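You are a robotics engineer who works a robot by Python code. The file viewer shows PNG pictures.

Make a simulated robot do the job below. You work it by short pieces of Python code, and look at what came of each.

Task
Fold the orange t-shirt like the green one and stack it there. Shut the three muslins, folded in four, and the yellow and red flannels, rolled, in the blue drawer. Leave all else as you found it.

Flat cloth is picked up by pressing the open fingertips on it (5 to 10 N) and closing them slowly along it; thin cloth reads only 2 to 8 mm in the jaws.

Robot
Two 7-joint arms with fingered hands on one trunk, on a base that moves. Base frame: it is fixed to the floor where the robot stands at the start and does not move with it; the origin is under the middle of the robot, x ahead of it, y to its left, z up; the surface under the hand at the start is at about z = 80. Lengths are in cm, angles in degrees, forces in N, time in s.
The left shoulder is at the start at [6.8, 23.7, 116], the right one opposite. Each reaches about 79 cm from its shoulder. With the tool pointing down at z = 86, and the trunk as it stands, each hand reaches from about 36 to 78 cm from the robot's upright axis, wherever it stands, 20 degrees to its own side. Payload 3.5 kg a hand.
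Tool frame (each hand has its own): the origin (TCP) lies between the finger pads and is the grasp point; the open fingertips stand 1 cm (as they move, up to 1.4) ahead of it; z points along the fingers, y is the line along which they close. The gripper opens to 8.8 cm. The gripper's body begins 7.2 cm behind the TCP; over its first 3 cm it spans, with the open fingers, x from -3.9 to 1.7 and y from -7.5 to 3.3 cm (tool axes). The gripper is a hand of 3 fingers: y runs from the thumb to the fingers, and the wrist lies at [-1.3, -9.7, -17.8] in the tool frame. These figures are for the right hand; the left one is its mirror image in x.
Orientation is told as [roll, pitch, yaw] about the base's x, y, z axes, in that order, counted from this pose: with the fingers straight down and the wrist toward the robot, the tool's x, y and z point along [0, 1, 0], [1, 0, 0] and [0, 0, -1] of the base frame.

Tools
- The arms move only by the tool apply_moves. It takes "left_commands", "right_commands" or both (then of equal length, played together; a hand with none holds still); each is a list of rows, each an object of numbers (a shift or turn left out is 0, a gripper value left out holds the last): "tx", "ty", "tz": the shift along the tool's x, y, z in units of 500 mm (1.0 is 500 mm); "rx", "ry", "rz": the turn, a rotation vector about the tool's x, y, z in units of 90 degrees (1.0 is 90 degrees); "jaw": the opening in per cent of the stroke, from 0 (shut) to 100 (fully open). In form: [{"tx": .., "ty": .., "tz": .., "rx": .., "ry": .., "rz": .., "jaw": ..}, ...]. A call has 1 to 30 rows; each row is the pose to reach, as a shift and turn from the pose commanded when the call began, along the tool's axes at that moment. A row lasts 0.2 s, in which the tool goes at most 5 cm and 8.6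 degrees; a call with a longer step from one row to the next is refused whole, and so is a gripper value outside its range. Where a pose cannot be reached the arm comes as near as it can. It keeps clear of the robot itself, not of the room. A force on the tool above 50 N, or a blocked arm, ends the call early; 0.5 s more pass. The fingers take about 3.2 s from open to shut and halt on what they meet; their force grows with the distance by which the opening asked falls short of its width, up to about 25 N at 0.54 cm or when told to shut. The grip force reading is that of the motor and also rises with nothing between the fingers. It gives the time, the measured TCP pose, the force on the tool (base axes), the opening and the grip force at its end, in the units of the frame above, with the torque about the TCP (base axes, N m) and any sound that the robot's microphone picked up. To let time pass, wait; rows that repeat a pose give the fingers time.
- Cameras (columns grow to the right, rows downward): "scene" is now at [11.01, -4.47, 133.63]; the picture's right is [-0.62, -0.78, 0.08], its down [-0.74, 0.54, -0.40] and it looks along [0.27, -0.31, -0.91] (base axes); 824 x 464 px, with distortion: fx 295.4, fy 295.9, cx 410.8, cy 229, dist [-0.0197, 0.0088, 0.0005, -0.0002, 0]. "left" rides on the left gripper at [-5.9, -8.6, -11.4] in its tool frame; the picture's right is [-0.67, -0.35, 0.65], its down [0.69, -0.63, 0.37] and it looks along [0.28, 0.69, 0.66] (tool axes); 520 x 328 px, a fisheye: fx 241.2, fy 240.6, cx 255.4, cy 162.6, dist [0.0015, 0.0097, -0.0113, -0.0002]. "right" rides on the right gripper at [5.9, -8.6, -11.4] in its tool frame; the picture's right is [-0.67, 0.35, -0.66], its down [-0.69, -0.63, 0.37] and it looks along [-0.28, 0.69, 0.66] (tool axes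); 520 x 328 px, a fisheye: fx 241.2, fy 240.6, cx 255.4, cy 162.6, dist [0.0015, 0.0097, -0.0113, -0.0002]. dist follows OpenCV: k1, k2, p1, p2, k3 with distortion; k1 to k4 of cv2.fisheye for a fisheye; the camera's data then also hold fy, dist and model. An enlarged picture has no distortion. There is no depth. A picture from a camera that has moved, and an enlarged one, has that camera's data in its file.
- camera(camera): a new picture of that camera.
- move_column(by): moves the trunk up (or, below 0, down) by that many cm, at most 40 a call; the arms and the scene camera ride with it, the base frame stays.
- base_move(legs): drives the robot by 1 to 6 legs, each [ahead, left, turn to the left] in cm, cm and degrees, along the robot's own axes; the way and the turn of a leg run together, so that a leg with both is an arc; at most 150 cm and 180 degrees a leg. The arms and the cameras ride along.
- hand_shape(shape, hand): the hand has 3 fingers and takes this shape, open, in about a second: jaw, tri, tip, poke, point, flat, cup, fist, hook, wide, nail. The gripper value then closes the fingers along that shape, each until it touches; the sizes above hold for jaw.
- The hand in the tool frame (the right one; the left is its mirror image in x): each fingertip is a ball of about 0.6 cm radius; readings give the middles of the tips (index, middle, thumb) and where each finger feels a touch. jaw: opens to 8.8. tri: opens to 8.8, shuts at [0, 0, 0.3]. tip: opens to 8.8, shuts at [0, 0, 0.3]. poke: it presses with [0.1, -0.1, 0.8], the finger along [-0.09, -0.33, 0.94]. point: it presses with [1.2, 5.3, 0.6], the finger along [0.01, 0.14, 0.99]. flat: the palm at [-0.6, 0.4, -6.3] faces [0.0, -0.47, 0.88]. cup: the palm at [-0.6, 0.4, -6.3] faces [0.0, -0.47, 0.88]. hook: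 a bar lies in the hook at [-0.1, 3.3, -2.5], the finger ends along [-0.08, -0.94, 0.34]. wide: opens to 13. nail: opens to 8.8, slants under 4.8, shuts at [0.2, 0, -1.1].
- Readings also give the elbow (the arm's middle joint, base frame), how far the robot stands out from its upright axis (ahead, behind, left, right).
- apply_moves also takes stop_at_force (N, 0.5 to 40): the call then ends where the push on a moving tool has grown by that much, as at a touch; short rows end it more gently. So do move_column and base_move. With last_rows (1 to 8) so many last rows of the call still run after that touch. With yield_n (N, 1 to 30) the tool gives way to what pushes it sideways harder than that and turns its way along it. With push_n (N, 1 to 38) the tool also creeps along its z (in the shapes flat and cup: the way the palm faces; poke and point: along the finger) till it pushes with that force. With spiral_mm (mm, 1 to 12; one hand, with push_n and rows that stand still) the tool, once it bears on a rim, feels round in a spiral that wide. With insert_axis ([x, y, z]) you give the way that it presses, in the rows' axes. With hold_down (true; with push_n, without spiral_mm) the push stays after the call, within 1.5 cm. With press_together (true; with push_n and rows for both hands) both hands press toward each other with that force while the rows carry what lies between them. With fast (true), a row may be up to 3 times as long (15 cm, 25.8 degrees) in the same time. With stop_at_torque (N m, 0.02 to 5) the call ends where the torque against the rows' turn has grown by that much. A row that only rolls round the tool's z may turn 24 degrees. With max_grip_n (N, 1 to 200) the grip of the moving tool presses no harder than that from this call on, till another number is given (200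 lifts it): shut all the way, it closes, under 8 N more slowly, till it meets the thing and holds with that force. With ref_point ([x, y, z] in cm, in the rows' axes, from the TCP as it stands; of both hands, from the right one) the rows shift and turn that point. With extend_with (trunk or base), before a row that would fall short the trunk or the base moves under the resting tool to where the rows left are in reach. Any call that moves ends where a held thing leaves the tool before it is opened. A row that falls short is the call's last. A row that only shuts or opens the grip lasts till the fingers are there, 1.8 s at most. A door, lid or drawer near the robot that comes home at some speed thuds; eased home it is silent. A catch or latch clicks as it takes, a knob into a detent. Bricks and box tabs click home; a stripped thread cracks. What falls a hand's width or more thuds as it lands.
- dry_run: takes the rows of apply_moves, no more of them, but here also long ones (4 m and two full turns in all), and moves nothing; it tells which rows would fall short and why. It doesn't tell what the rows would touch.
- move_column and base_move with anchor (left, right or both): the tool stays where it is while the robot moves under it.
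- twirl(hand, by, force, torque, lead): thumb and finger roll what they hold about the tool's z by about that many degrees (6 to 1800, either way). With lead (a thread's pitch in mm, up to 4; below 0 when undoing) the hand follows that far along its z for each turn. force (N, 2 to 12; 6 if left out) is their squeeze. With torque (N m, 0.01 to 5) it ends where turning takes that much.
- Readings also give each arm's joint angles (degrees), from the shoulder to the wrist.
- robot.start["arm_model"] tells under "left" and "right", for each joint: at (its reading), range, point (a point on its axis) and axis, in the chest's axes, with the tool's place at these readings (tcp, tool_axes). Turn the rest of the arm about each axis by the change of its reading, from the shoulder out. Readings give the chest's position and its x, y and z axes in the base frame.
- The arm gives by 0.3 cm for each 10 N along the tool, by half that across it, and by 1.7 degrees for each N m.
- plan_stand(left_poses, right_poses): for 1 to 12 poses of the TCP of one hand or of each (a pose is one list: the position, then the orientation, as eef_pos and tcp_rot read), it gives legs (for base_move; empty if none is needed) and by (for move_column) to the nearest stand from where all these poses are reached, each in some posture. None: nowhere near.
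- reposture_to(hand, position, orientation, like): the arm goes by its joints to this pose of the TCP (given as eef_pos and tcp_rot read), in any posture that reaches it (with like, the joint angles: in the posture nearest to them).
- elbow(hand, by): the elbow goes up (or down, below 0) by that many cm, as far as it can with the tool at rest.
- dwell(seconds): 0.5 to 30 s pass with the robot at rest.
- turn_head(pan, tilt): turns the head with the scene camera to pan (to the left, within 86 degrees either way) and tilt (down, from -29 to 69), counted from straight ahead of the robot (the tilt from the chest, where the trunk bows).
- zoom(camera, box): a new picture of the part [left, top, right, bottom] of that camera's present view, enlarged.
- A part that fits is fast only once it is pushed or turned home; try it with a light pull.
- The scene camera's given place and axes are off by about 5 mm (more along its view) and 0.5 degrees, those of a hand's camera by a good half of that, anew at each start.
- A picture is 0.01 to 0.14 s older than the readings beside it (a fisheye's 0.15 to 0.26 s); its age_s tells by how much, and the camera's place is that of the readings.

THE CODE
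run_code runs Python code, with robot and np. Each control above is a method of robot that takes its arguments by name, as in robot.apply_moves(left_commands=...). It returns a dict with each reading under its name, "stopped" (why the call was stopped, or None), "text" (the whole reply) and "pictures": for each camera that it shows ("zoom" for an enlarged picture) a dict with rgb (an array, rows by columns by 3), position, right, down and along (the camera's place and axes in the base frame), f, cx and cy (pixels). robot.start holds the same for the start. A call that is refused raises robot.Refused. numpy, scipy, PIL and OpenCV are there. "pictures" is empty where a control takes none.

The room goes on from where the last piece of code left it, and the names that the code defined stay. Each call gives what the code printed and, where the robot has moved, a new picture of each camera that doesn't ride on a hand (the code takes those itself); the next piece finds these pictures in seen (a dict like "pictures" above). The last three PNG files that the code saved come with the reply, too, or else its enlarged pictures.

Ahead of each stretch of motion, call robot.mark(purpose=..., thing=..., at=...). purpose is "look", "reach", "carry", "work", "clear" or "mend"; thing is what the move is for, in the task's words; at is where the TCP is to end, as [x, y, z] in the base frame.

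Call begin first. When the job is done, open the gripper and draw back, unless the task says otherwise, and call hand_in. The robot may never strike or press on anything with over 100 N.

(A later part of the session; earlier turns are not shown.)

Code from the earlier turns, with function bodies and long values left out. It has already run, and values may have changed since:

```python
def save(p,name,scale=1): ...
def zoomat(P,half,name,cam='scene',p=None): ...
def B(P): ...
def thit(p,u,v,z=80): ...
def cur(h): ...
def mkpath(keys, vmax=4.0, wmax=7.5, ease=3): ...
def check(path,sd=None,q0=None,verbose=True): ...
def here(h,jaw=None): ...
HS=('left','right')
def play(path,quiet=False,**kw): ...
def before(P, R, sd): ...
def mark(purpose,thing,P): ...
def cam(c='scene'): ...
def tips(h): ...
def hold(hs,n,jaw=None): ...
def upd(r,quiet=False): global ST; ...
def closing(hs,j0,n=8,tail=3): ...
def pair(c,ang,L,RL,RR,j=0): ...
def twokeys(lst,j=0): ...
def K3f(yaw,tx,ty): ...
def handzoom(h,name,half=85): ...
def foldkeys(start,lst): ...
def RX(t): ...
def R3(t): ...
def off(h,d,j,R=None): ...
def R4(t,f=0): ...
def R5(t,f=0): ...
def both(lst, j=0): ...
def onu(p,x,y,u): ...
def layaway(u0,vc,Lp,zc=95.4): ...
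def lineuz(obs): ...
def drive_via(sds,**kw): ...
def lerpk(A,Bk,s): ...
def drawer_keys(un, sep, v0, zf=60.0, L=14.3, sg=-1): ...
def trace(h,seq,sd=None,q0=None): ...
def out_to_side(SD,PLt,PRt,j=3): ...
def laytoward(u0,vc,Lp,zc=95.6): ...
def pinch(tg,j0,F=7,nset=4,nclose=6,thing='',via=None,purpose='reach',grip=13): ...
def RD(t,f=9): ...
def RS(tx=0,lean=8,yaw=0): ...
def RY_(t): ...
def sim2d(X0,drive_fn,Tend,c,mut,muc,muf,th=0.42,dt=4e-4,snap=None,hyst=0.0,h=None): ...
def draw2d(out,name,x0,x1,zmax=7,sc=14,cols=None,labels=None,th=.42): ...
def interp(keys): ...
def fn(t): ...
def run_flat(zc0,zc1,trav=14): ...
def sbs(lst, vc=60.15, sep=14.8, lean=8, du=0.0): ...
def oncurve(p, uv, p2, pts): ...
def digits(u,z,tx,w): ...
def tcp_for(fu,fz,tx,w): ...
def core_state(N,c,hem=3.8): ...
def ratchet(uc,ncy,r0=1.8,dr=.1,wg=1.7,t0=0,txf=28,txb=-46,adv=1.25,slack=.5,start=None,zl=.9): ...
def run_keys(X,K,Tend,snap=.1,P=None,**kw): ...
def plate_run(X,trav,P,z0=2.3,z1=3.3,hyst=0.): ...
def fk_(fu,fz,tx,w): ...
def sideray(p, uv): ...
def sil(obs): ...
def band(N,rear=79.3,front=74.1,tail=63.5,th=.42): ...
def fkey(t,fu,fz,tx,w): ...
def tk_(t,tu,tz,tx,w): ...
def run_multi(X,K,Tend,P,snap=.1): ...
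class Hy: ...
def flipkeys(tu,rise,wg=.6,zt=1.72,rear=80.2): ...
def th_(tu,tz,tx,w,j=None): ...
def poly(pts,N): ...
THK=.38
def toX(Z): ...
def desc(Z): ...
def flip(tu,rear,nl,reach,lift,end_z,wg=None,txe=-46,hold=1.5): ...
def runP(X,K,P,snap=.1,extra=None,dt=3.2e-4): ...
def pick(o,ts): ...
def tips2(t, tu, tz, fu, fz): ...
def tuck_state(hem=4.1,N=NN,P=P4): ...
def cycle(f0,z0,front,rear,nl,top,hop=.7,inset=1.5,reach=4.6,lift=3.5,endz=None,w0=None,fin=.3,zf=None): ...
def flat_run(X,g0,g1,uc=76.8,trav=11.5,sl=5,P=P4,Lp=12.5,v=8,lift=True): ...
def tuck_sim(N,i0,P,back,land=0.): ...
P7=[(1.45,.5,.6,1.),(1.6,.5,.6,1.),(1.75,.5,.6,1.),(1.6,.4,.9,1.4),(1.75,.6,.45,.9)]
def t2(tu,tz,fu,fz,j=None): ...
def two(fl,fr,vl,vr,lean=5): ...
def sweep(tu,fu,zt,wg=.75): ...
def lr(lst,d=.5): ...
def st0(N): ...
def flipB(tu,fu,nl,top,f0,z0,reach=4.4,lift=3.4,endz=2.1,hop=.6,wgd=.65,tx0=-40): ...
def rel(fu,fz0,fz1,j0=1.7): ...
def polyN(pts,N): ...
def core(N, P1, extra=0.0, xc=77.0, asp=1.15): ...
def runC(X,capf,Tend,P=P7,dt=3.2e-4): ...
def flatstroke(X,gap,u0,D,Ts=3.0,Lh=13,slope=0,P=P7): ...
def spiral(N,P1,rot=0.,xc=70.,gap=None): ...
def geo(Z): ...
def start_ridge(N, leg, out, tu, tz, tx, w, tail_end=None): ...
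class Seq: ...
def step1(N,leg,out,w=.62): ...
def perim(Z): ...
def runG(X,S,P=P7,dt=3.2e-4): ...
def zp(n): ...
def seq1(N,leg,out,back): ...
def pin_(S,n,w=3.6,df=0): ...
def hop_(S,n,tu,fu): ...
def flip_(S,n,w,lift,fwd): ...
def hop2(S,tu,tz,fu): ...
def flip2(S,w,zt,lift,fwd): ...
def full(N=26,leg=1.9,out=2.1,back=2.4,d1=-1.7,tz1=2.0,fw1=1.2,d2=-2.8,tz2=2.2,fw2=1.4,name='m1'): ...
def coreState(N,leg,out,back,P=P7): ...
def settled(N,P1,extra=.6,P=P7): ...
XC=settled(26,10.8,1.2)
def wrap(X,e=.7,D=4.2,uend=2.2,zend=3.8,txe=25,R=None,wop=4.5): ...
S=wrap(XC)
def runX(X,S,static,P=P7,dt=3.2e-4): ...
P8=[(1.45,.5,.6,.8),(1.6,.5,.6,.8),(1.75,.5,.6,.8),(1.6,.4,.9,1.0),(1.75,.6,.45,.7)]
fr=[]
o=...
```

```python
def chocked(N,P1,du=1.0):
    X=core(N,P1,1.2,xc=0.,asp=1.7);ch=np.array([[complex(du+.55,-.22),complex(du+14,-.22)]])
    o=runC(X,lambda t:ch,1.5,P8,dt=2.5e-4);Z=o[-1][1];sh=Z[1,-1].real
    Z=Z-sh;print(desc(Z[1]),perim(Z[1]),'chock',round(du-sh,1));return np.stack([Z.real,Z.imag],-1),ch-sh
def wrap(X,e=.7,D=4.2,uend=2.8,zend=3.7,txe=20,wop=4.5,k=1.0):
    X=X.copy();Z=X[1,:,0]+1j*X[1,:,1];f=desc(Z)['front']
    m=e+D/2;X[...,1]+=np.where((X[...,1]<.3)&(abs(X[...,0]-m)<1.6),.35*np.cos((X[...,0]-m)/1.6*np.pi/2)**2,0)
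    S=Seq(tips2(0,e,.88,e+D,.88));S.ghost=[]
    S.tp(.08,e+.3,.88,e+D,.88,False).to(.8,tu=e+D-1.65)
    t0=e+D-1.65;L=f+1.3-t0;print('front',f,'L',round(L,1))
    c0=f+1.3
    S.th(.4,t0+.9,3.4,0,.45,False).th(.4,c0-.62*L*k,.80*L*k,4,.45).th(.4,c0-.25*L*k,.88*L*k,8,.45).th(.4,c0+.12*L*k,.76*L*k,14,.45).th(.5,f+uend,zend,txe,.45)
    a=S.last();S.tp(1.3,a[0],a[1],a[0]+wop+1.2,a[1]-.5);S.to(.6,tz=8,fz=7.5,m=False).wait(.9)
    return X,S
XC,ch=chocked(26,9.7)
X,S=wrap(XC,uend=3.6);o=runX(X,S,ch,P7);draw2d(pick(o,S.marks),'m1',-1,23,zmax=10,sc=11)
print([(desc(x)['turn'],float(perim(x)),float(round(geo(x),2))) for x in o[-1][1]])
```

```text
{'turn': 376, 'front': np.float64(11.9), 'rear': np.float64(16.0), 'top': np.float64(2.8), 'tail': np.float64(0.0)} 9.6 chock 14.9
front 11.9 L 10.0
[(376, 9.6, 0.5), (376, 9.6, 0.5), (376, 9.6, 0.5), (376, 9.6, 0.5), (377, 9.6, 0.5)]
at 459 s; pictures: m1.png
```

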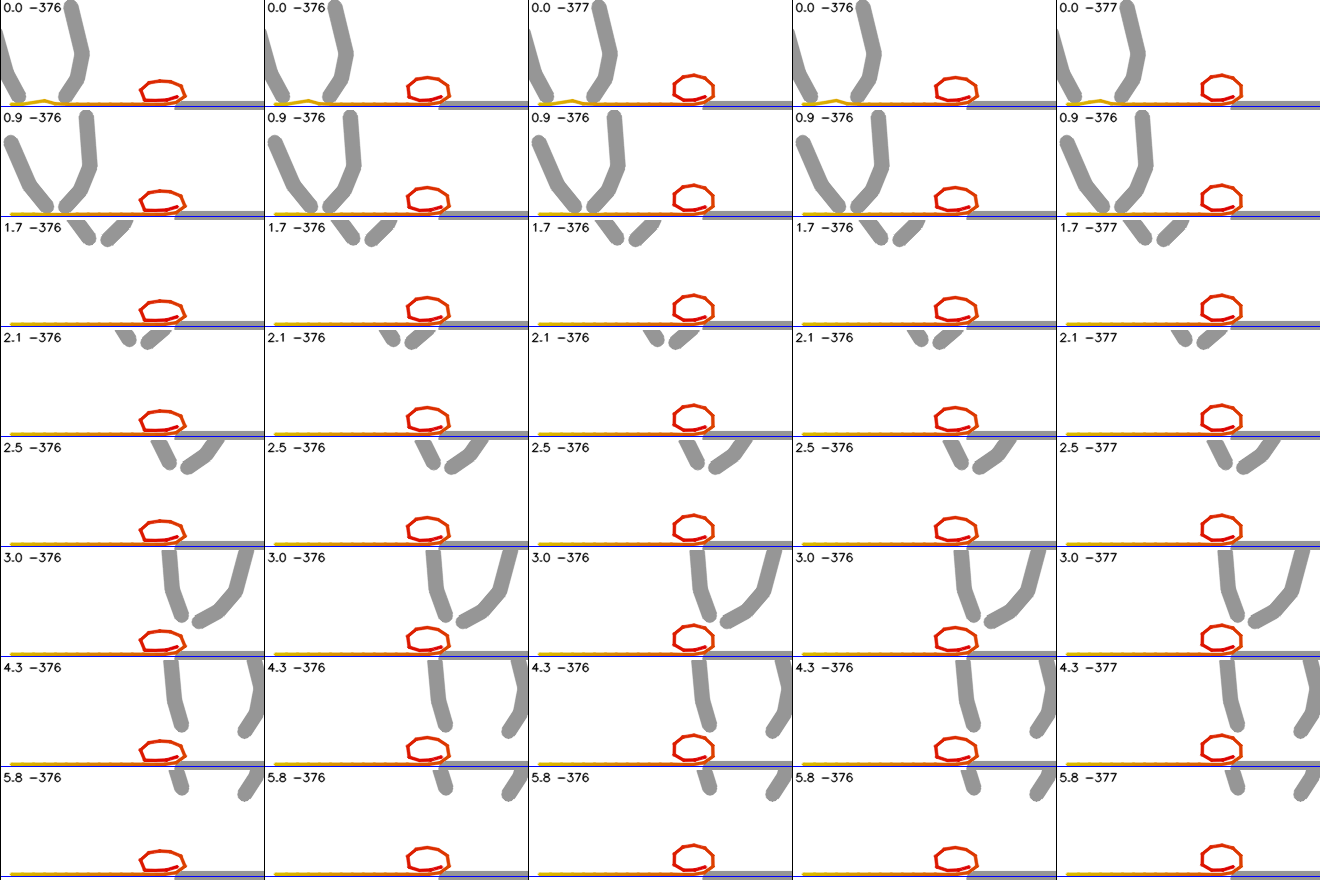

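```python
def withridge(XB,e,D,w=.45):
    out=[];N=XB.shape[1];fu=e+D;tu=fu-1.2-w;m=(fu+tu)/2;leg=D/2-.9
    for X in XB:
        keep=X[X[:,0].__gt__(fu+1.0)|(X[:,1]>.4)|(np.arange(N)<N*.6)]
        pts=np.r_[keep,[[fu+.2,.19],[m+.45,.35],[m+.2,.9],[m+.25,.9+leg*.8],[m,1.1+leg],[m-.25,.9+leg*.8],[m-.2,.9],[m-.45,.35],[tu-.2,.19],[tu-9,.19]]]
        out.append(poly(pts,N))
    return np.array(out),tu,fu
def wrap(X,e=.7,D=4.2,uend=3.6,zend=3.7,txe=20,wop=4.5,k=1.0,show_=True):
    f=desc(X[1,:,0]+1j*X[1,:,1])['front'];X,t0,fu=withridge(X,e,D);w=.45
    S=Seq(tips2(0,t0,.88,fu,.88));S.ghost=[];S.wait(.1)
    c0=f+1.3;L=c0-t0
    S.th(.4,t0+.9,3.4,0,w,False).th(.4,c0-.62*L*k,.80*L*k,4,w).th(.4,c0-.25*L*k,.88*L*k,8,w).th(.4,c0+.12*L*k,.76*L*k,14,w).th(.5,f+uend,zend,txe,w)
    a=S.last();S.tp(1.3,a[0],a[1],a[0]+wop+1.2,a[1]-.5);S.to(.6,tz=8,fz=7.5,m=False).wait(.9)
    return X,S
X,S=wrap(XC,e=.8,D=4.6);o=runX(X,S,ch,P7);draw2d(pick(o,S.marks[1:]),'m1',-1,23,zmax=10,sc=11)
print([(desc(x)['turn'],float(perim(x)),float(round(geo(x),2))) for x in o[-1][1]])
```

```text
[(540, 9.3, 1.69), (547, 9.4, 1.71), (550, 9.4, 1.91), (541, 9.5, 1.71), (551, 9.4, 1.92)]
at 459 s; pictures: m1.png
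```

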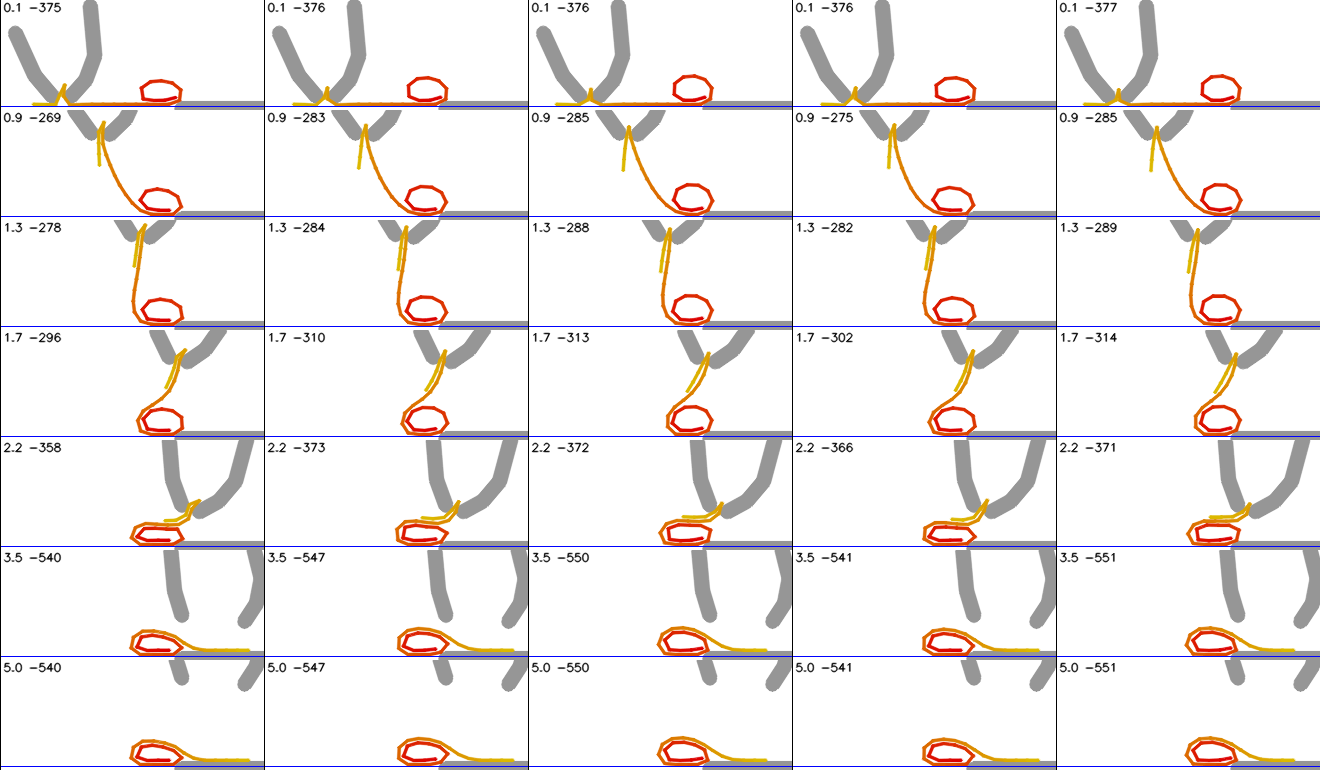

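```python
ZW=o[-1][1].copy()
def ends(Z):
    up=Z.imag>1.3;return Z.real[up].min()-.2,Z.real[up].max()+.2
# line the five cases up on the roll's far side
Zs=ZW.copy();print([np.round(ends(x),1) for x in Zs])
def place(Zs,ch,g=1.3,zg=1.9,tx0=0,tx1=20,zend=2.4,slide=5,wop=4.6,name='m1'):
    fr_,re_=ends(Zs[1]);X=np.stack([Zs.real,Zs.imag],-1)
    S=Seq(tips2(0,fr_-1.1,4.4,re_+.8,4.4));S.to(.6,tz=1.2,fz=1.3)
    S.to(1.2,tu=re_+.8-1.2-g-.6,tz=zg-tx0*-.02,fu=re_+.2,fz=zg);a=S.last();u=a[0]
    S.th(.7,u-3,9,tx0,g).th(1.0,u-16,9,tx1,g,False).wait(.4).th(.4,u-15.6,6.8,tx1,g,False).th(.5,u-16+slide*.55,4.6,tx1,g).th(.5,u-16+slide,zend+(g+1.2)*np.sin(np.radians(tx1))/2,tx1,g)
    a=S.last();m=(a[0]+a[2])/2;h=(wop+1.2)/2;sn,cs=np.sin(np.radians(tx1)),np.cos(np.radians(tx1));zc=max(zend-.4,.8+abs(h*sn))
    S.tp(1.2,m-h*cs,zc+h*sn,m+h*cs,zc-h*sn);a=S.last();S.tp(.7,a[0],a[1]+5,a[2],a[3]+5,False).wait(1.2)
    o=runX(X,S,ch,P7)
    if name: draw2d(pick(o,S.marks[1:]),name,-8,22,zmax=11,sc=9)
    print(dict(g=g,zg=zg,tx1=tx1,zend=zend,slide=slide),[(desc(x)['turn'],float(perim(x)),float(round(geo(x),2)),float(round(np.ptp(x.real)+.4,1))) for x in o[-1][1]]);return o
o2=place(Zs,ch)
o2=place(Zs,ch,tx1=-20,name='m2')
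```

```text
[array([10.9, 15.1]), array([11.1, 16. ]), array([11., 16.]), array([10.8, 15.8]), array([11., 16.])]
{'g': 1.3, 'zg': 1.9, 'tx1': 20, 'zend': 2.4, 'slide': 5} [(551, 8.4, 1.98, 8.7), (561, 8.5, 1.98, 8.7), (576, 7.7, 2.0, 9.3), (559, 8.6, 1.98, 8.9), (576, 7.7, 2.0, 9.3)]
{'g': 1.3, 'zg': 1.9, 'tx1': -20, 'zend': 2.4, 'slide': 5} [(647, 8.9, 2.02, 7.9), (722, 9.4, 2.33, 5.4), (722, 9.6, 2.25, 5.6), (721, 9.4, 2.27, 5.5), (722, 9.6, 2.26, 5.6)]
at 459 s; pictures: m1.png, m2.png
```

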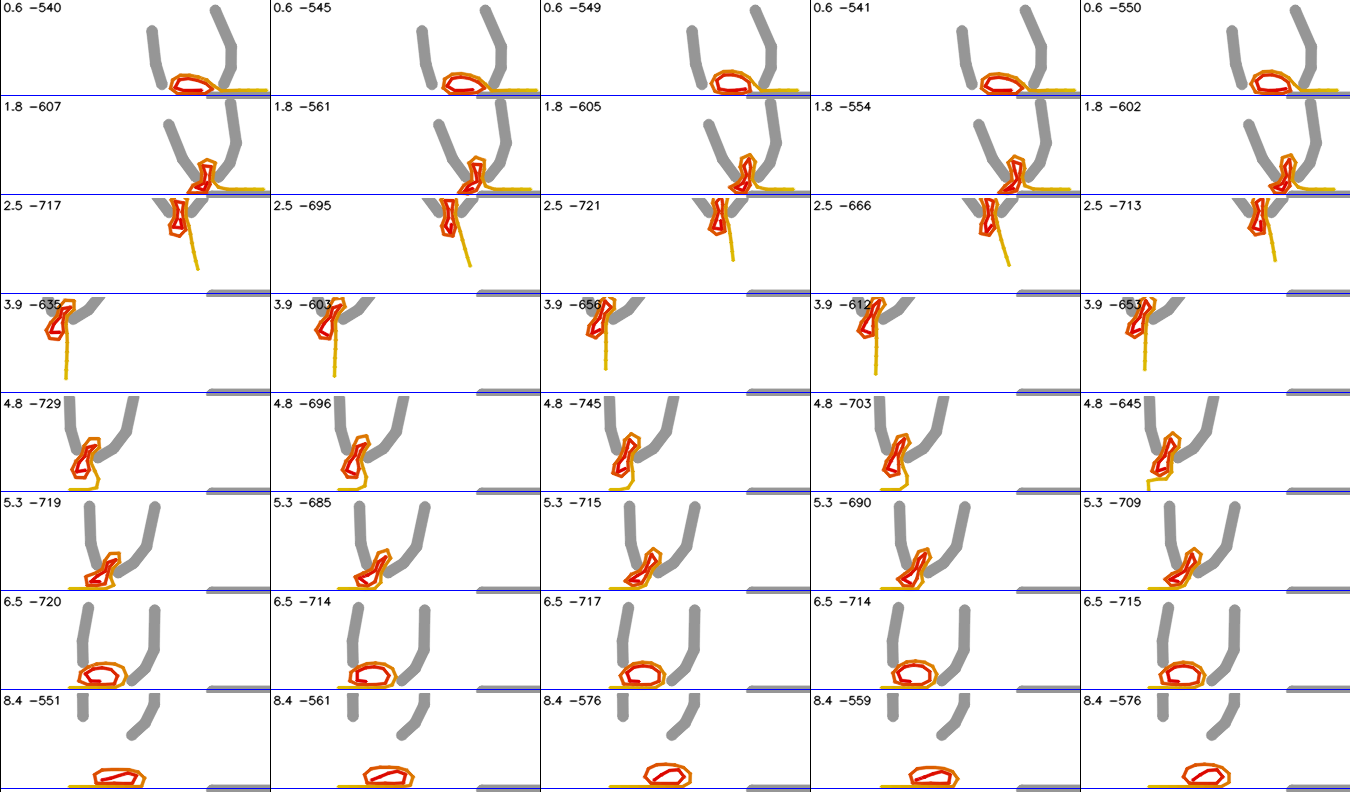

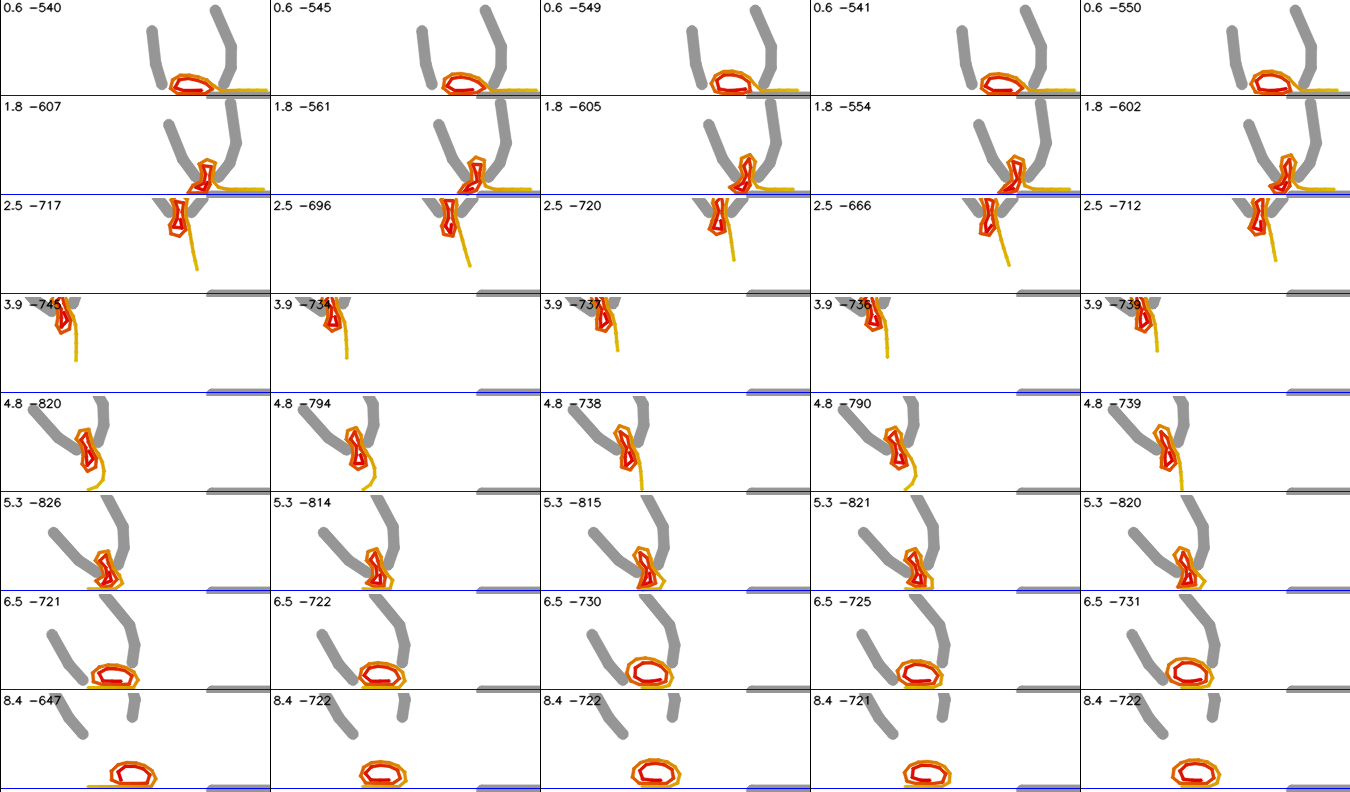

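```python
fr=[]
for N,leg,out,back,dc in ((26,1.8,2.6,2.6,1.2),(26,1.8,2.6,2.6,2.2),(26,1.8,2.6,2.6,3.2),(26,1.8,2.6,3.4,2.6),(19,1.8,2.6,2.8,2.2),(22,1.8,2.6,2.8,2.2),(22,1.8,2.6,1.8,1.6)):
    X,S=seq1(N,leg,out,back);f=pin_(S,3);S.to(1.0,tz=4,fz=4.7).wait(1.6)
    c0=4-back+dc;ch_=np.array([[complex(c0+.55,-.22),complex(c0+14,-.22)]])
    o=runX(X,S,ch_,P7);print(N,back,dc,[(desc(x)['turn'],float(perim(x))) for x in o[-1][1]],{k:float(v) for k,v in desc(o[-1][1][1]).items()},'thumb',4-back)
    fr+=pick(o,[S.marks[1],S.marks[-1]])
draw2d(fr,'m1',-10,11,zmax=4.2,sc=13)
```

```text
26 2.6 1.2 [(375, 8.7), (384, 8.6), (385, 8.7), (379, 8.7), (392, 9.2)] {'turn': 384.0, 'front': 0.6, 'rear': 4.5, 'top': 2.8, 'tail': -11.8} thumb 1.4
26 2.6 2.2 [(366, 9.7), (365, 9.7), (363, 9.8), (364, 9.8), (364, 9.8)] {'turn': 365.0, 'front': 0.3, 'rear': 4.4, 'top': 2.8, 'tail': -11.8} thumb 1.4
26 2.6 3.2 [(361, 9.8), (360, 9.9), (359, 9.9), (360, 10.0), (206, 9.9)] {'turn': 360.0, 'front': 1.3, 'rear': 5.4, 'top': 2.8, 'tail': -11.9} thumb 1.4
26 3.4 2.6 [(361, 10.5), (362, 10.6), (363, 10.6), (364, 10.7), (361, 10.6)] {'turn': 362.0, 'front': -0.5, 'rear': 4.1, 'top': 2.8, 'tail': -11.9} thumb 0.6000000000000001
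19 2.8 2.2 [(373, 9.4), (374, 10.0), (374, 10.0), (374, 10.0), (360, 12.1)] {'turn': 374.0, 'front': -0.1, 'rear': 4.3, 'top': 2.8, 'tail': -11.1} thumb 1.2000000000000002
22 2.8 2.2 [(378, 8.1), (378, 8.1), (377, 8.1), (378, 8.1), (378, 8.0)] {'turn': 378.0, 'front': 0.8, 'rear': 4.4, 'top': 2.6, 'tail': -12.6} thumb 1.2000000000000002
22 1.8 1.6 [(195, 9.1), (360, 9.4), (362, 9.0), (391, 7.7), (359, 9.7)] {'turn': 360.0, 'front': 0.4, 'rear': 4.5, 'top': 2.8, 'tail': -12.9} thumb 2.2
at 459 s; pictures: m1.png
```

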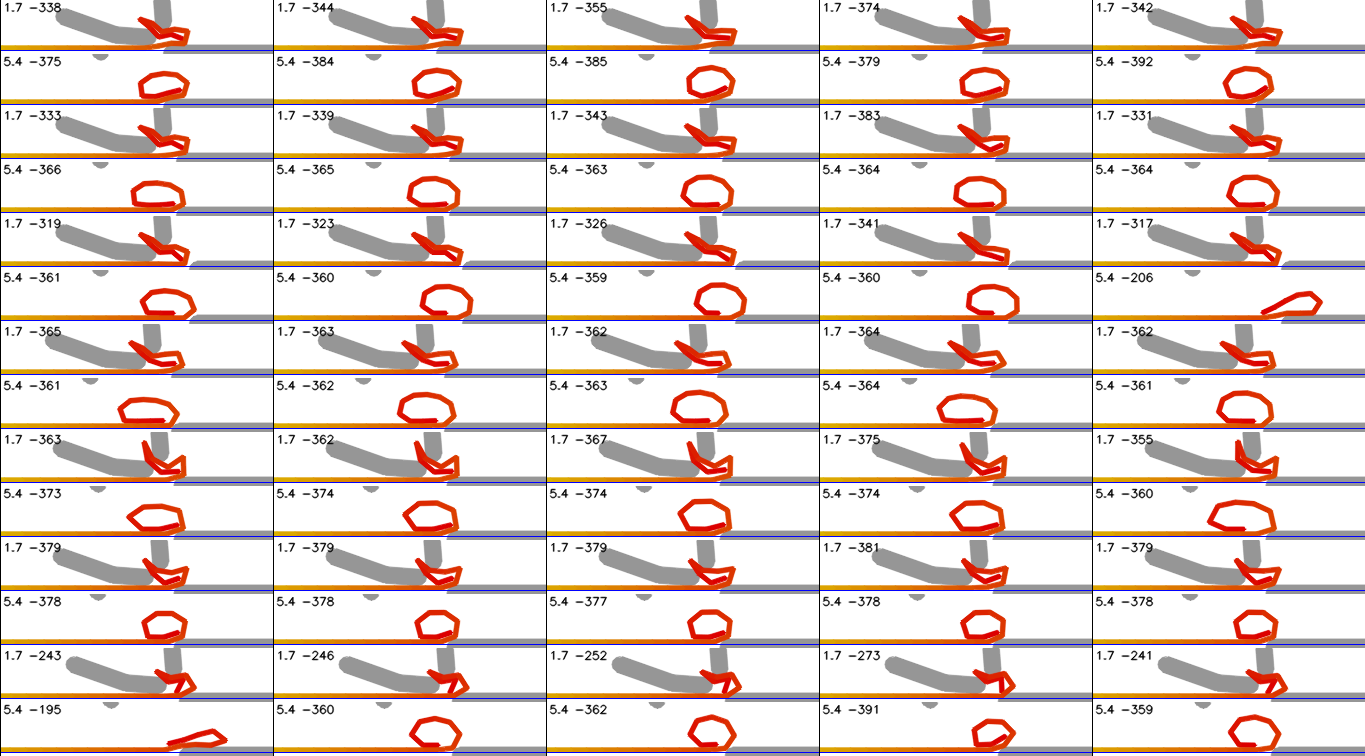

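```python
vl,vr=70.7,52.8
K=two([(68.6,86.0,3,2.7),(67.75,83.0,0,2.5)],[(68.0,85.8,3,2.7),(66.95,82.7,0,2.5)],vl,vr,4)
p=mkpath({h:[here(h)]+K[h] for h in HS},vmax=2.2,ease=2)
cl=two([(67.75+.06*i,83.0,0,max(0,2.5-.5*i)) for i in range(1,6)]+[(68.05,83.0,0,0)]*2,[(66.95+.06*i,82.7,0,max(0,2.5-.5*i)) for i in range(1,6)]+[(67.25,82.7,0,0)]*2,vl,vr,4)
check(p)
mark('mend','yellow flannel',[67.7,61.7,83]);play(p)
z=zoomat(B([67.5,61.7,82]),75,'y_zoom')
zl=robot.zoom(camera='left',box=[190,130,370,300])['pictures']['zoom'];save(zl,'zl',1.4)
zr=robot.zoom(camera='right',box=[150,130,330,300])['pictures']['zoom'];save(zr,'zr',1.4)
```

```text
N 5 err {'left': (np.float64(0.0), 1), 'right': (np.float64(0.0), 1)} gap 3.2 2 low 92.2 jump 6 {'left': [61.0, 40.0, -62.0, 95.0, 55.0, -81.0, 94.0], 'right': [71.0, 42.0, -76.0, 96.0, 57.0, -77.0, 105.0]}
t460.2 l P[67.72 70.68 83.  ] rpy[-4.  0.  0.] F[2.3 0.7 1.6] open 2.48 grip 0.0 q[62, 41, -63, 96, 56, -82, 95]
t460.2 r P[66.94 52.87 82.66] rpy[ 4.  0. -0.] F[ 0.3 -0.8 -2.1] open 2.48 grip 6.0 q[71, 41, -76, 96, 58, -78, 105]
at 461 s; pictures: scene, y_zoom.png, zl.png, zr.png
```

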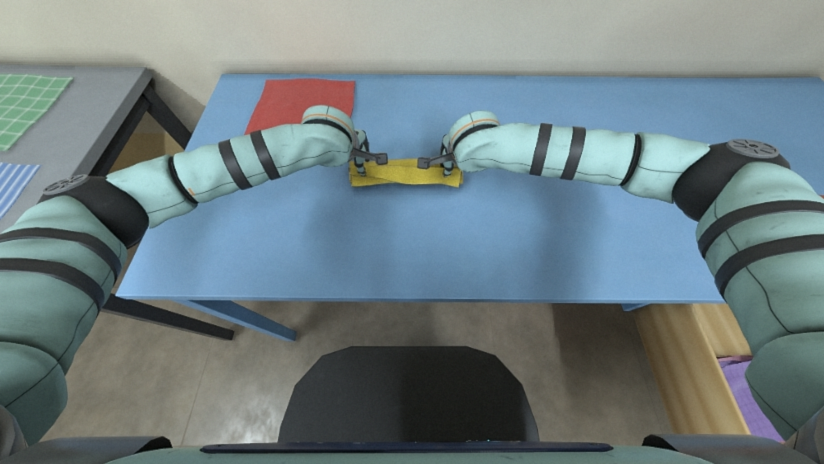

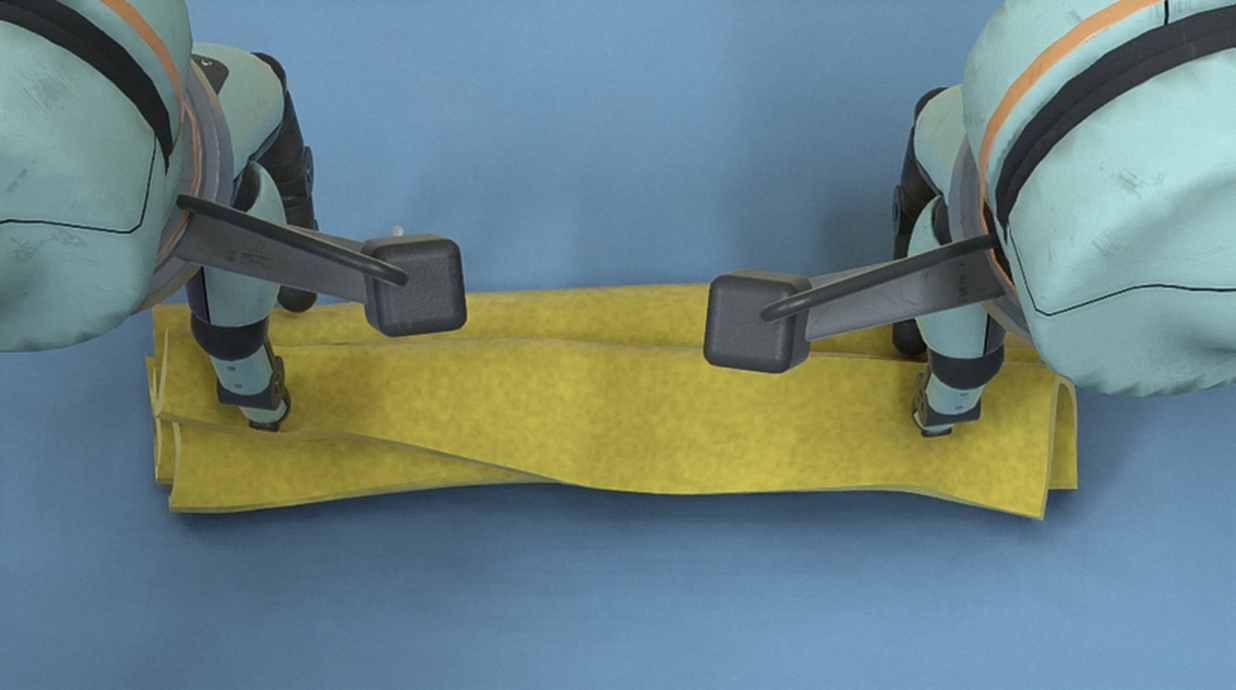

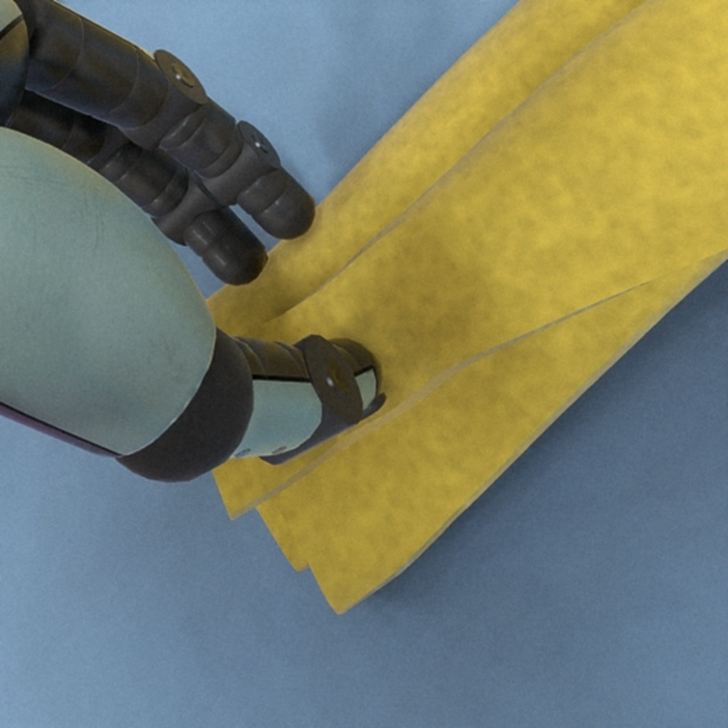

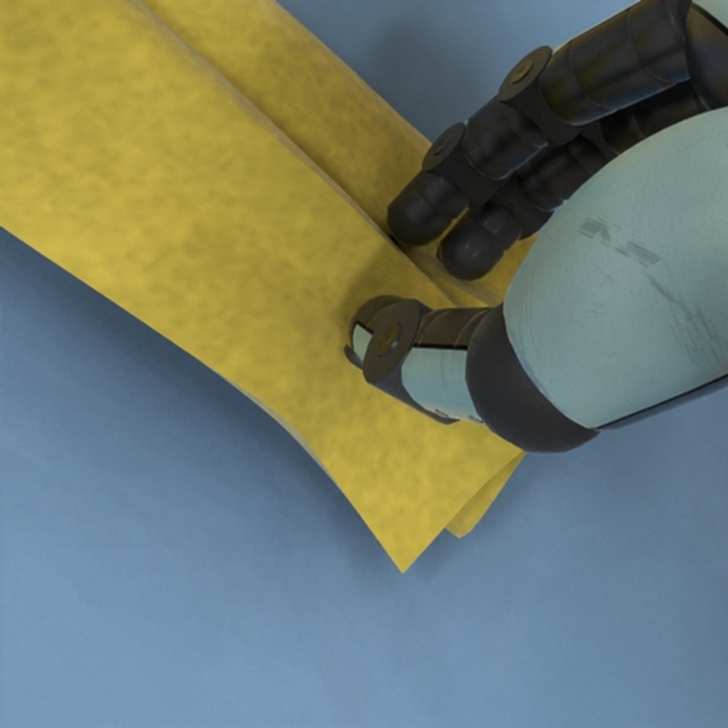

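```python
fl=[(67.7,82.5,0,2.4)]+[(67.7-.15*i,82.4,0,max(0,2.5-.5*i)) for i in range(1,6)]+[(66.95,82.4,0,0)]*2+[(66.8,83.1,0,0),(66.3,84.2,0,0),(65.6,85.0,0,0)]
fr=[(66.95,82.3,0,2.4)]+[(66.95-.07*i,82.2,0,max(0,2.5-.5*i)) for i in range(1,6)]+[(66.6,82.2,0,0)]*2+[(66.5,82.9,0,0),(66.1,84.0,0,0),(65.6,85.0,0,0)]
p=two(fl,fr,vl,vr,4)
mark('mend','yellow flannel',[65.6,61.7,85]);play(p,max_grip_n=13)
z=zoomat(B([66,61.7,82]),75,'y_zoom')
zl=robot.zoom(camera='left',box=[190,130,370,300])['pictures']['zoom'];save(zl,'zl',1.4)
zr=robot.zoom(camera='right',box=[150,130,330,300])['pictures']['zoom'];save(zr,'zr',1.4)
```

```text
t463.3 l P[65.6  70.74 85.03] rpy[-4.  0.  0.] F[ 1.1 -0.3 -1.1] open 0.8 grip 12.6 q[62, 43, -62, 103, 58, -87, 100]
t463.3 r P[65.53 52.8  84.99] rpy[4. 0. 0.] F[ 0.5 -0.7 -1.4] open 0.9 grip 12.6 q[72, 44, -76, 102, 60, -82, 108]
at 464 s; pictures: scene, y_zoom.png, zl.png, zr.png
```

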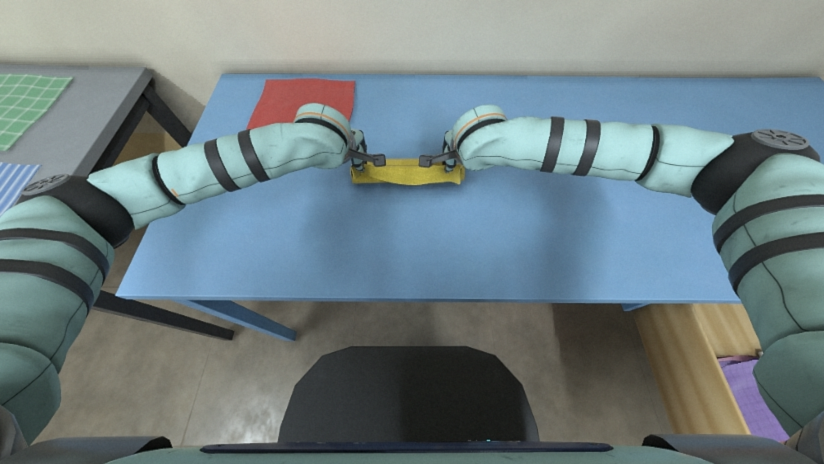

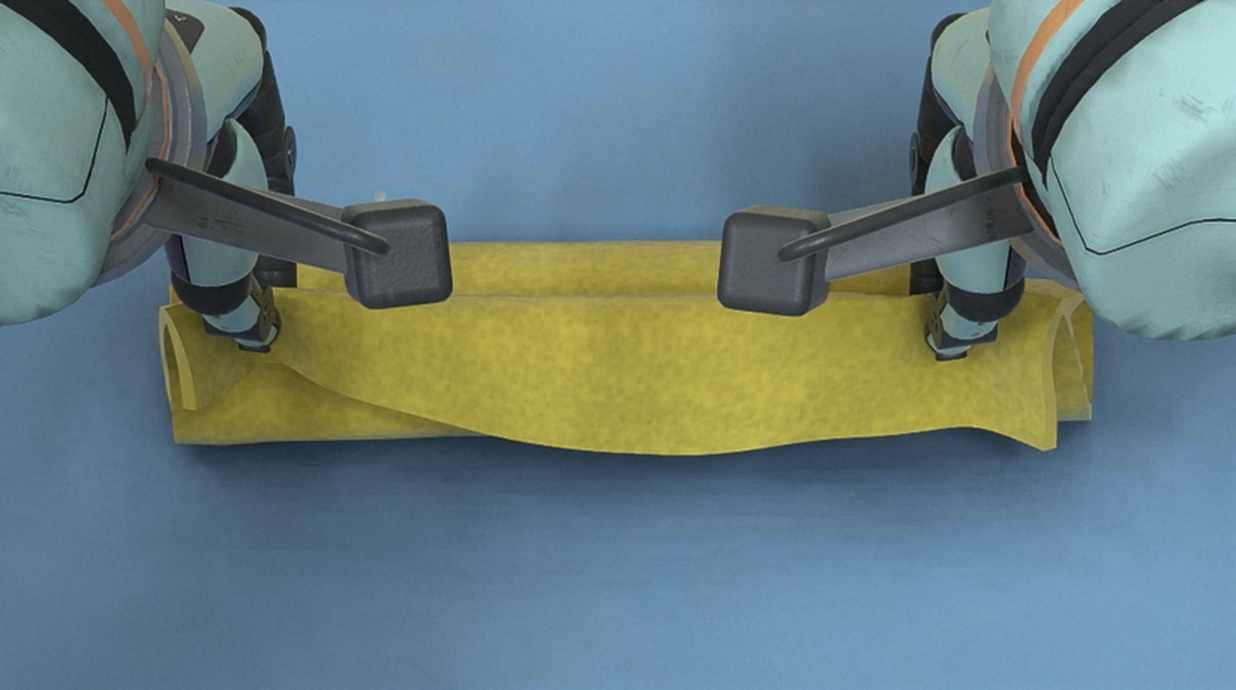

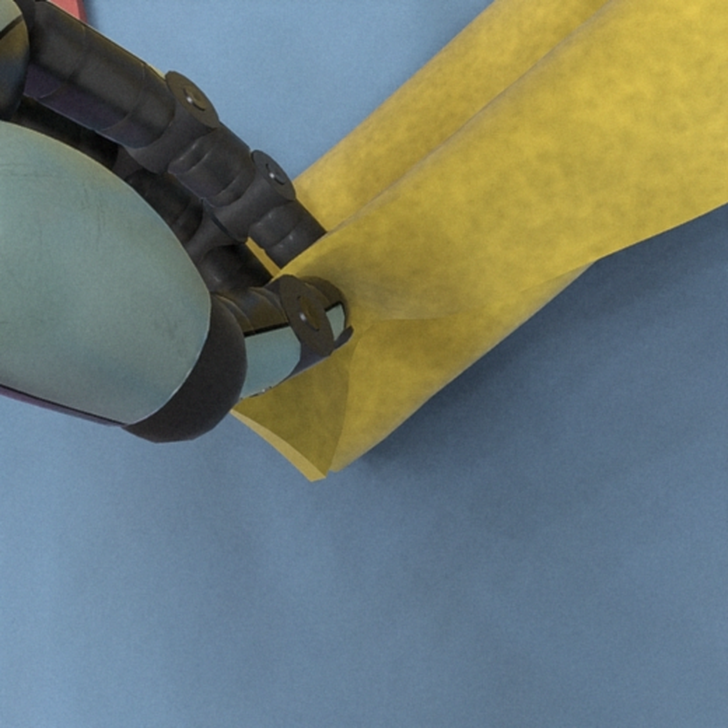

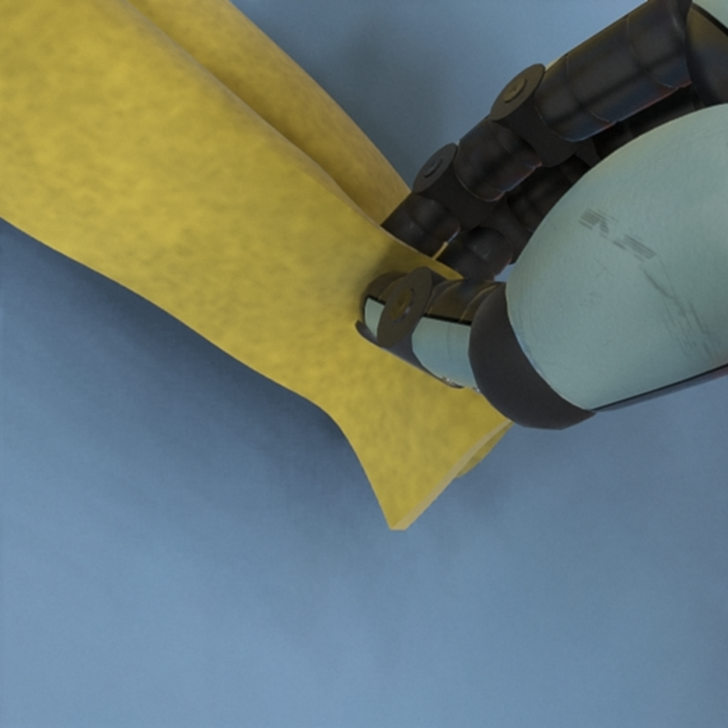

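```python
def comb(uf):
    pre=[(62.0,86.0,7,0),(uf-2.6,85.4,14,0),(uf-1.9,83.3,10,0),(uf,81.55,-8,0)]
    tu=uf-1.0
    post=[t2(tu,80.9,tu+d,81.55) for d in (2.4,2.9,3.4,3.9,4.4,4.9,5.4,5.9,6.4,6.9)]
    post+=[t2(tu,81.6,tu+6.8,82.4),t2(tu-.3,82.6,tu+6.3,83.2),t2(tu-.6,83.2,tu+5.6,83.4)]
    return pre,post
(al,bl),(ar,br)=comb(57.9),comb(59.5)
K=two(al,ar,vl,vr,4);p=mkpath({h:[here(h,0)]+K[h] for h in HS},vmax=2.0,ease=2)
q=two(bl,br,vl,vr,4);p={h:p[h]+q[h] for h in HS}
print(np.round(bl,1));check(p)
mark('mend','yellow flannel',[59.5,61.7,83.5]);play(p)
z=zoomat(B([61,61.7,81]),80,'y_zoom')
zl=robot.zoom(camera='left',box=[190,100,440,328])['pictures']['zoom'];save(zl,'zl',1.4)
zr=robot.zoom(camera='right',box=[80,100,330,328])['pictures']['zoom'];save(zr,'zr',1.4)
```

```text
[[ 58.   81.5 -15.2   1.3]
 [ 58.3  81.5 -12.6   1.8]
 [ 58.6  81.5 -10.8   2.3]
 [ 58.8  81.5  -9.5   2.8]
 [ 59.1  81.4  -8.4   3.2]
 [ 59.3  81.4  -7.6   3.7]
 [ 59.6  81.4  -6.9   4.2]
 [ 59.8  81.4  -6.3   4.7]
 [ 60.1  81.4  -5.8   5.2]
 [ 60.3  81.4  -5.4   5.7]
 [ 60.3  82.2  -6.7   5.6]
 [ 59.9  83.1  -5.2   5.4]
 [ 59.4  83.5  -1.8   5. ]]
N 23 err {'left': (np.float64(0.02), 14), 'right': (np.float64(0.02), 0)} gap 3.1 2 low 88.3 jump 12 {'left': [56.0, 46.0, -65.0, 116.0, 52.0, -94.0, 111.0], 'right': [69.0, 46.0, -79.0, 111.0, 54.0, -87.0, 118.0]}
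t468.6 l P[59.39 70.69 83.49] rpy[-4. -2. -0.] F[ 1.9  0.1 -1.1] open 4.58 grip 0.0 q[56, 47, -66, 117, 52, -93, 111]
t468.6 r P[61.06 52.77 83.5 ] rpy[ 4. -2. -0.] F[ 0.3  0.  -2. ] open 4.9 grip 0.1 q[69, 46, -79, 112, 54, -88, 119]
at 469 s; pictures: scene, y_zoom.png, zl.png, zr.png
```

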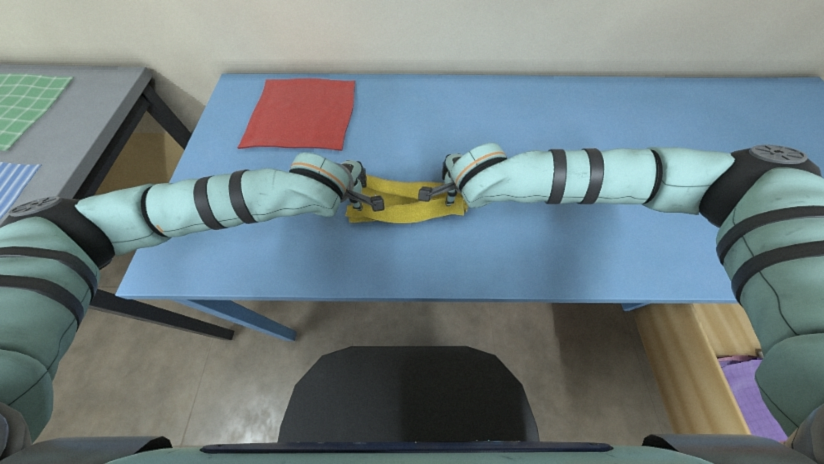

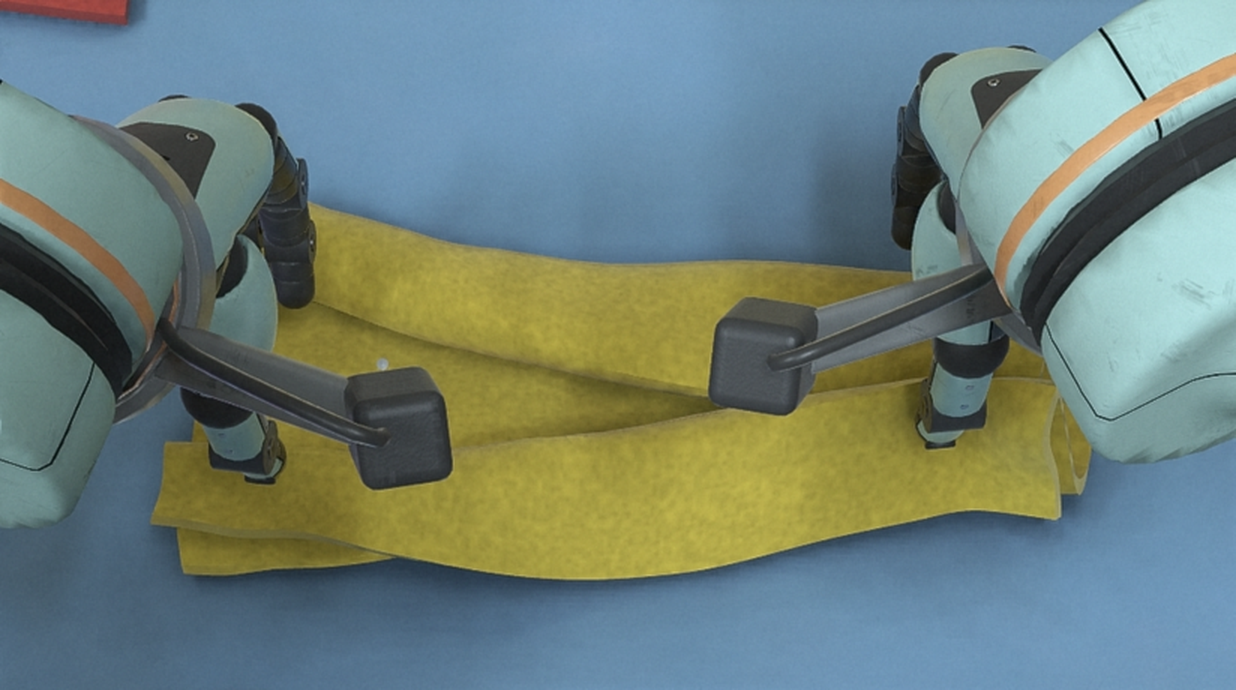

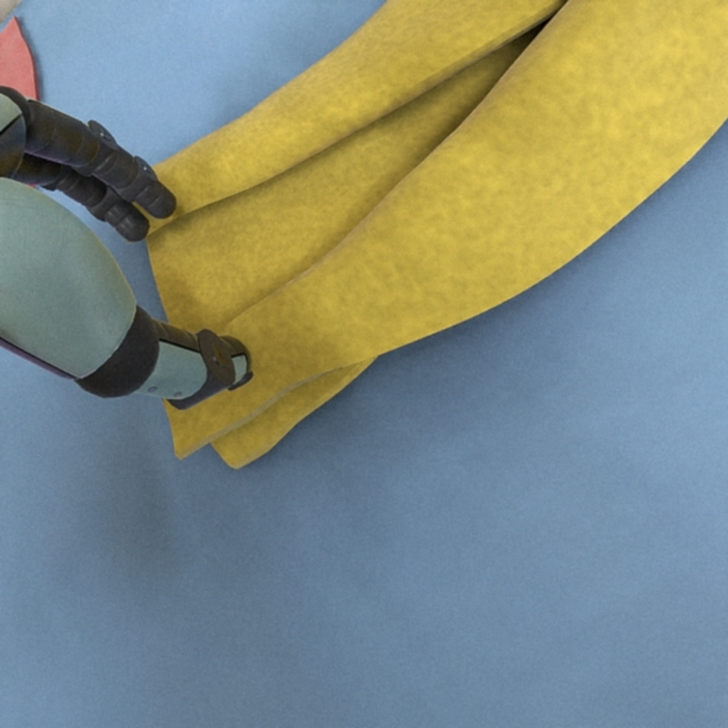

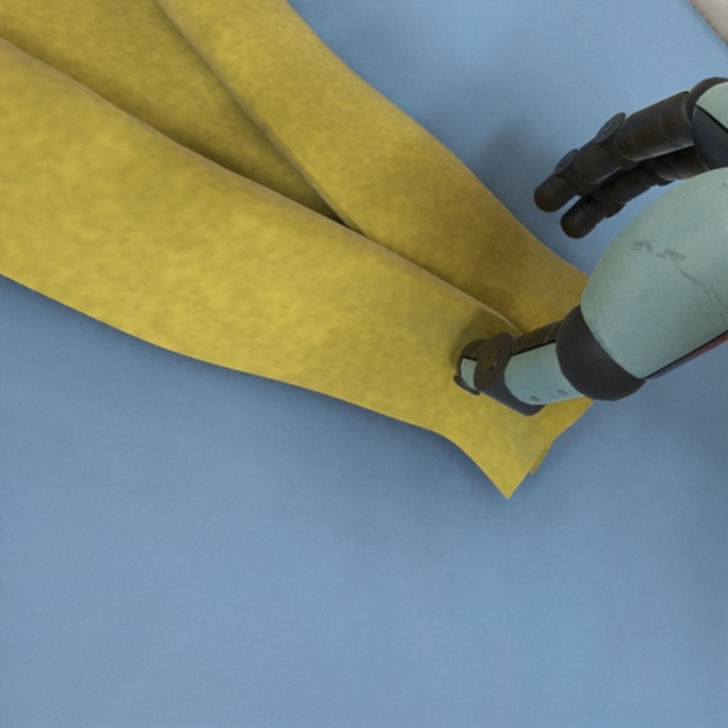

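```python
for h in HS: print(h,np.round(tips(h),2).tolist())
def sc(uv,zz,p=None): return np.round(thit(p or z,uv[0]/1.5,uv[1]/1.5,zz)+np.array([.95,-.35,0]),1)
for n,uv,zz in (('L crest',(300,445),82.2),('L edge',(260,535),82.3),('L near',(260,572),80.8),('L core near',(320,305),80.6),('L core far',(320,205),81.6),
                ('M crest',(600,432),82),('M edge',(600,578),81),('M core near',(600,378),80.8),('M core far',(600,263),81.8),
                ('R crest',(900,382),82.5),('R edge',(940,514),81.8),('R near',(1075,494),80.8),('R core far',(900,272),81.8),('Lcorner',(152,524),82.3),('Rcorner',(1058,519),81.6)):
    print(n,sc(uv,zz))
print('L by left cam: edge',thit(zl,280/1.4,395/1.4,82.3),'crest',thit(zl,260/1.4,300/1.4,82.2),'near',thit(zl,310/1.4,412/1.4,80.8),'core near',thit(zl,190/1.4,210/1.4,80.6))
print('R by right cam: edge',thit(zr,420/1.4,424/1.4,81.8),'crest',thit(zr,480/1.4,303/1.4,82.5),'core far',thit(zr,520/1.4,220/1.4,81.4))
za=zoomat(B([59,50.5,81.5]),20,'ya');zb=zoomat(B([62,65,81]),28,'yb')
```

```text
left [[62.14, 70.18, 83.34], [62.33, 71.5, 83.25], [56.48, 70.59, 83.07]]
right [[64.09, 53.27, 83.25], [64.1, 51.81, 83.19], [57.92, 52.87, 83.28]]
L crest [57.9 69.8 82.2]
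L edge [55.1 70.6 82.3]
L near [54.8 70.9 80.8]
L core near [63.6 69.9 80.6]
L core far [66.4 70.  81.6]
M crest [58.5 61.8 82. ]
M edge [54.5 61.7 81. ]
M core near [61.  61.9 80.8]
M core far [64.2 61.9 81.8]
R crest [59.8 53.7 82.5]
R edge [56.1 52.7 81.8]
R near [57.3 48.8 80.8]
R core far [64.  53.4 81.8]
Lcorner [55.4 73.5 82.3]
Rcorner [56.  49.5 81.6]
L by left cam: edge [54.73452054 69.97821511 82.3       ] crest [57.324766   69.08189732 82.2       ] near [54.41798851 69.93624758 80.8       ] core near [63.48142381 70.02728312 80.6       ]
R by right cam: edge [56.39986977 52.90326881 81.8       ] crest [59.98487312 53.24916063 82.5       ] core far [64.72720264 52.9794827  81.4       ]
at 469 s; pictures: ya.png, yb.png
```

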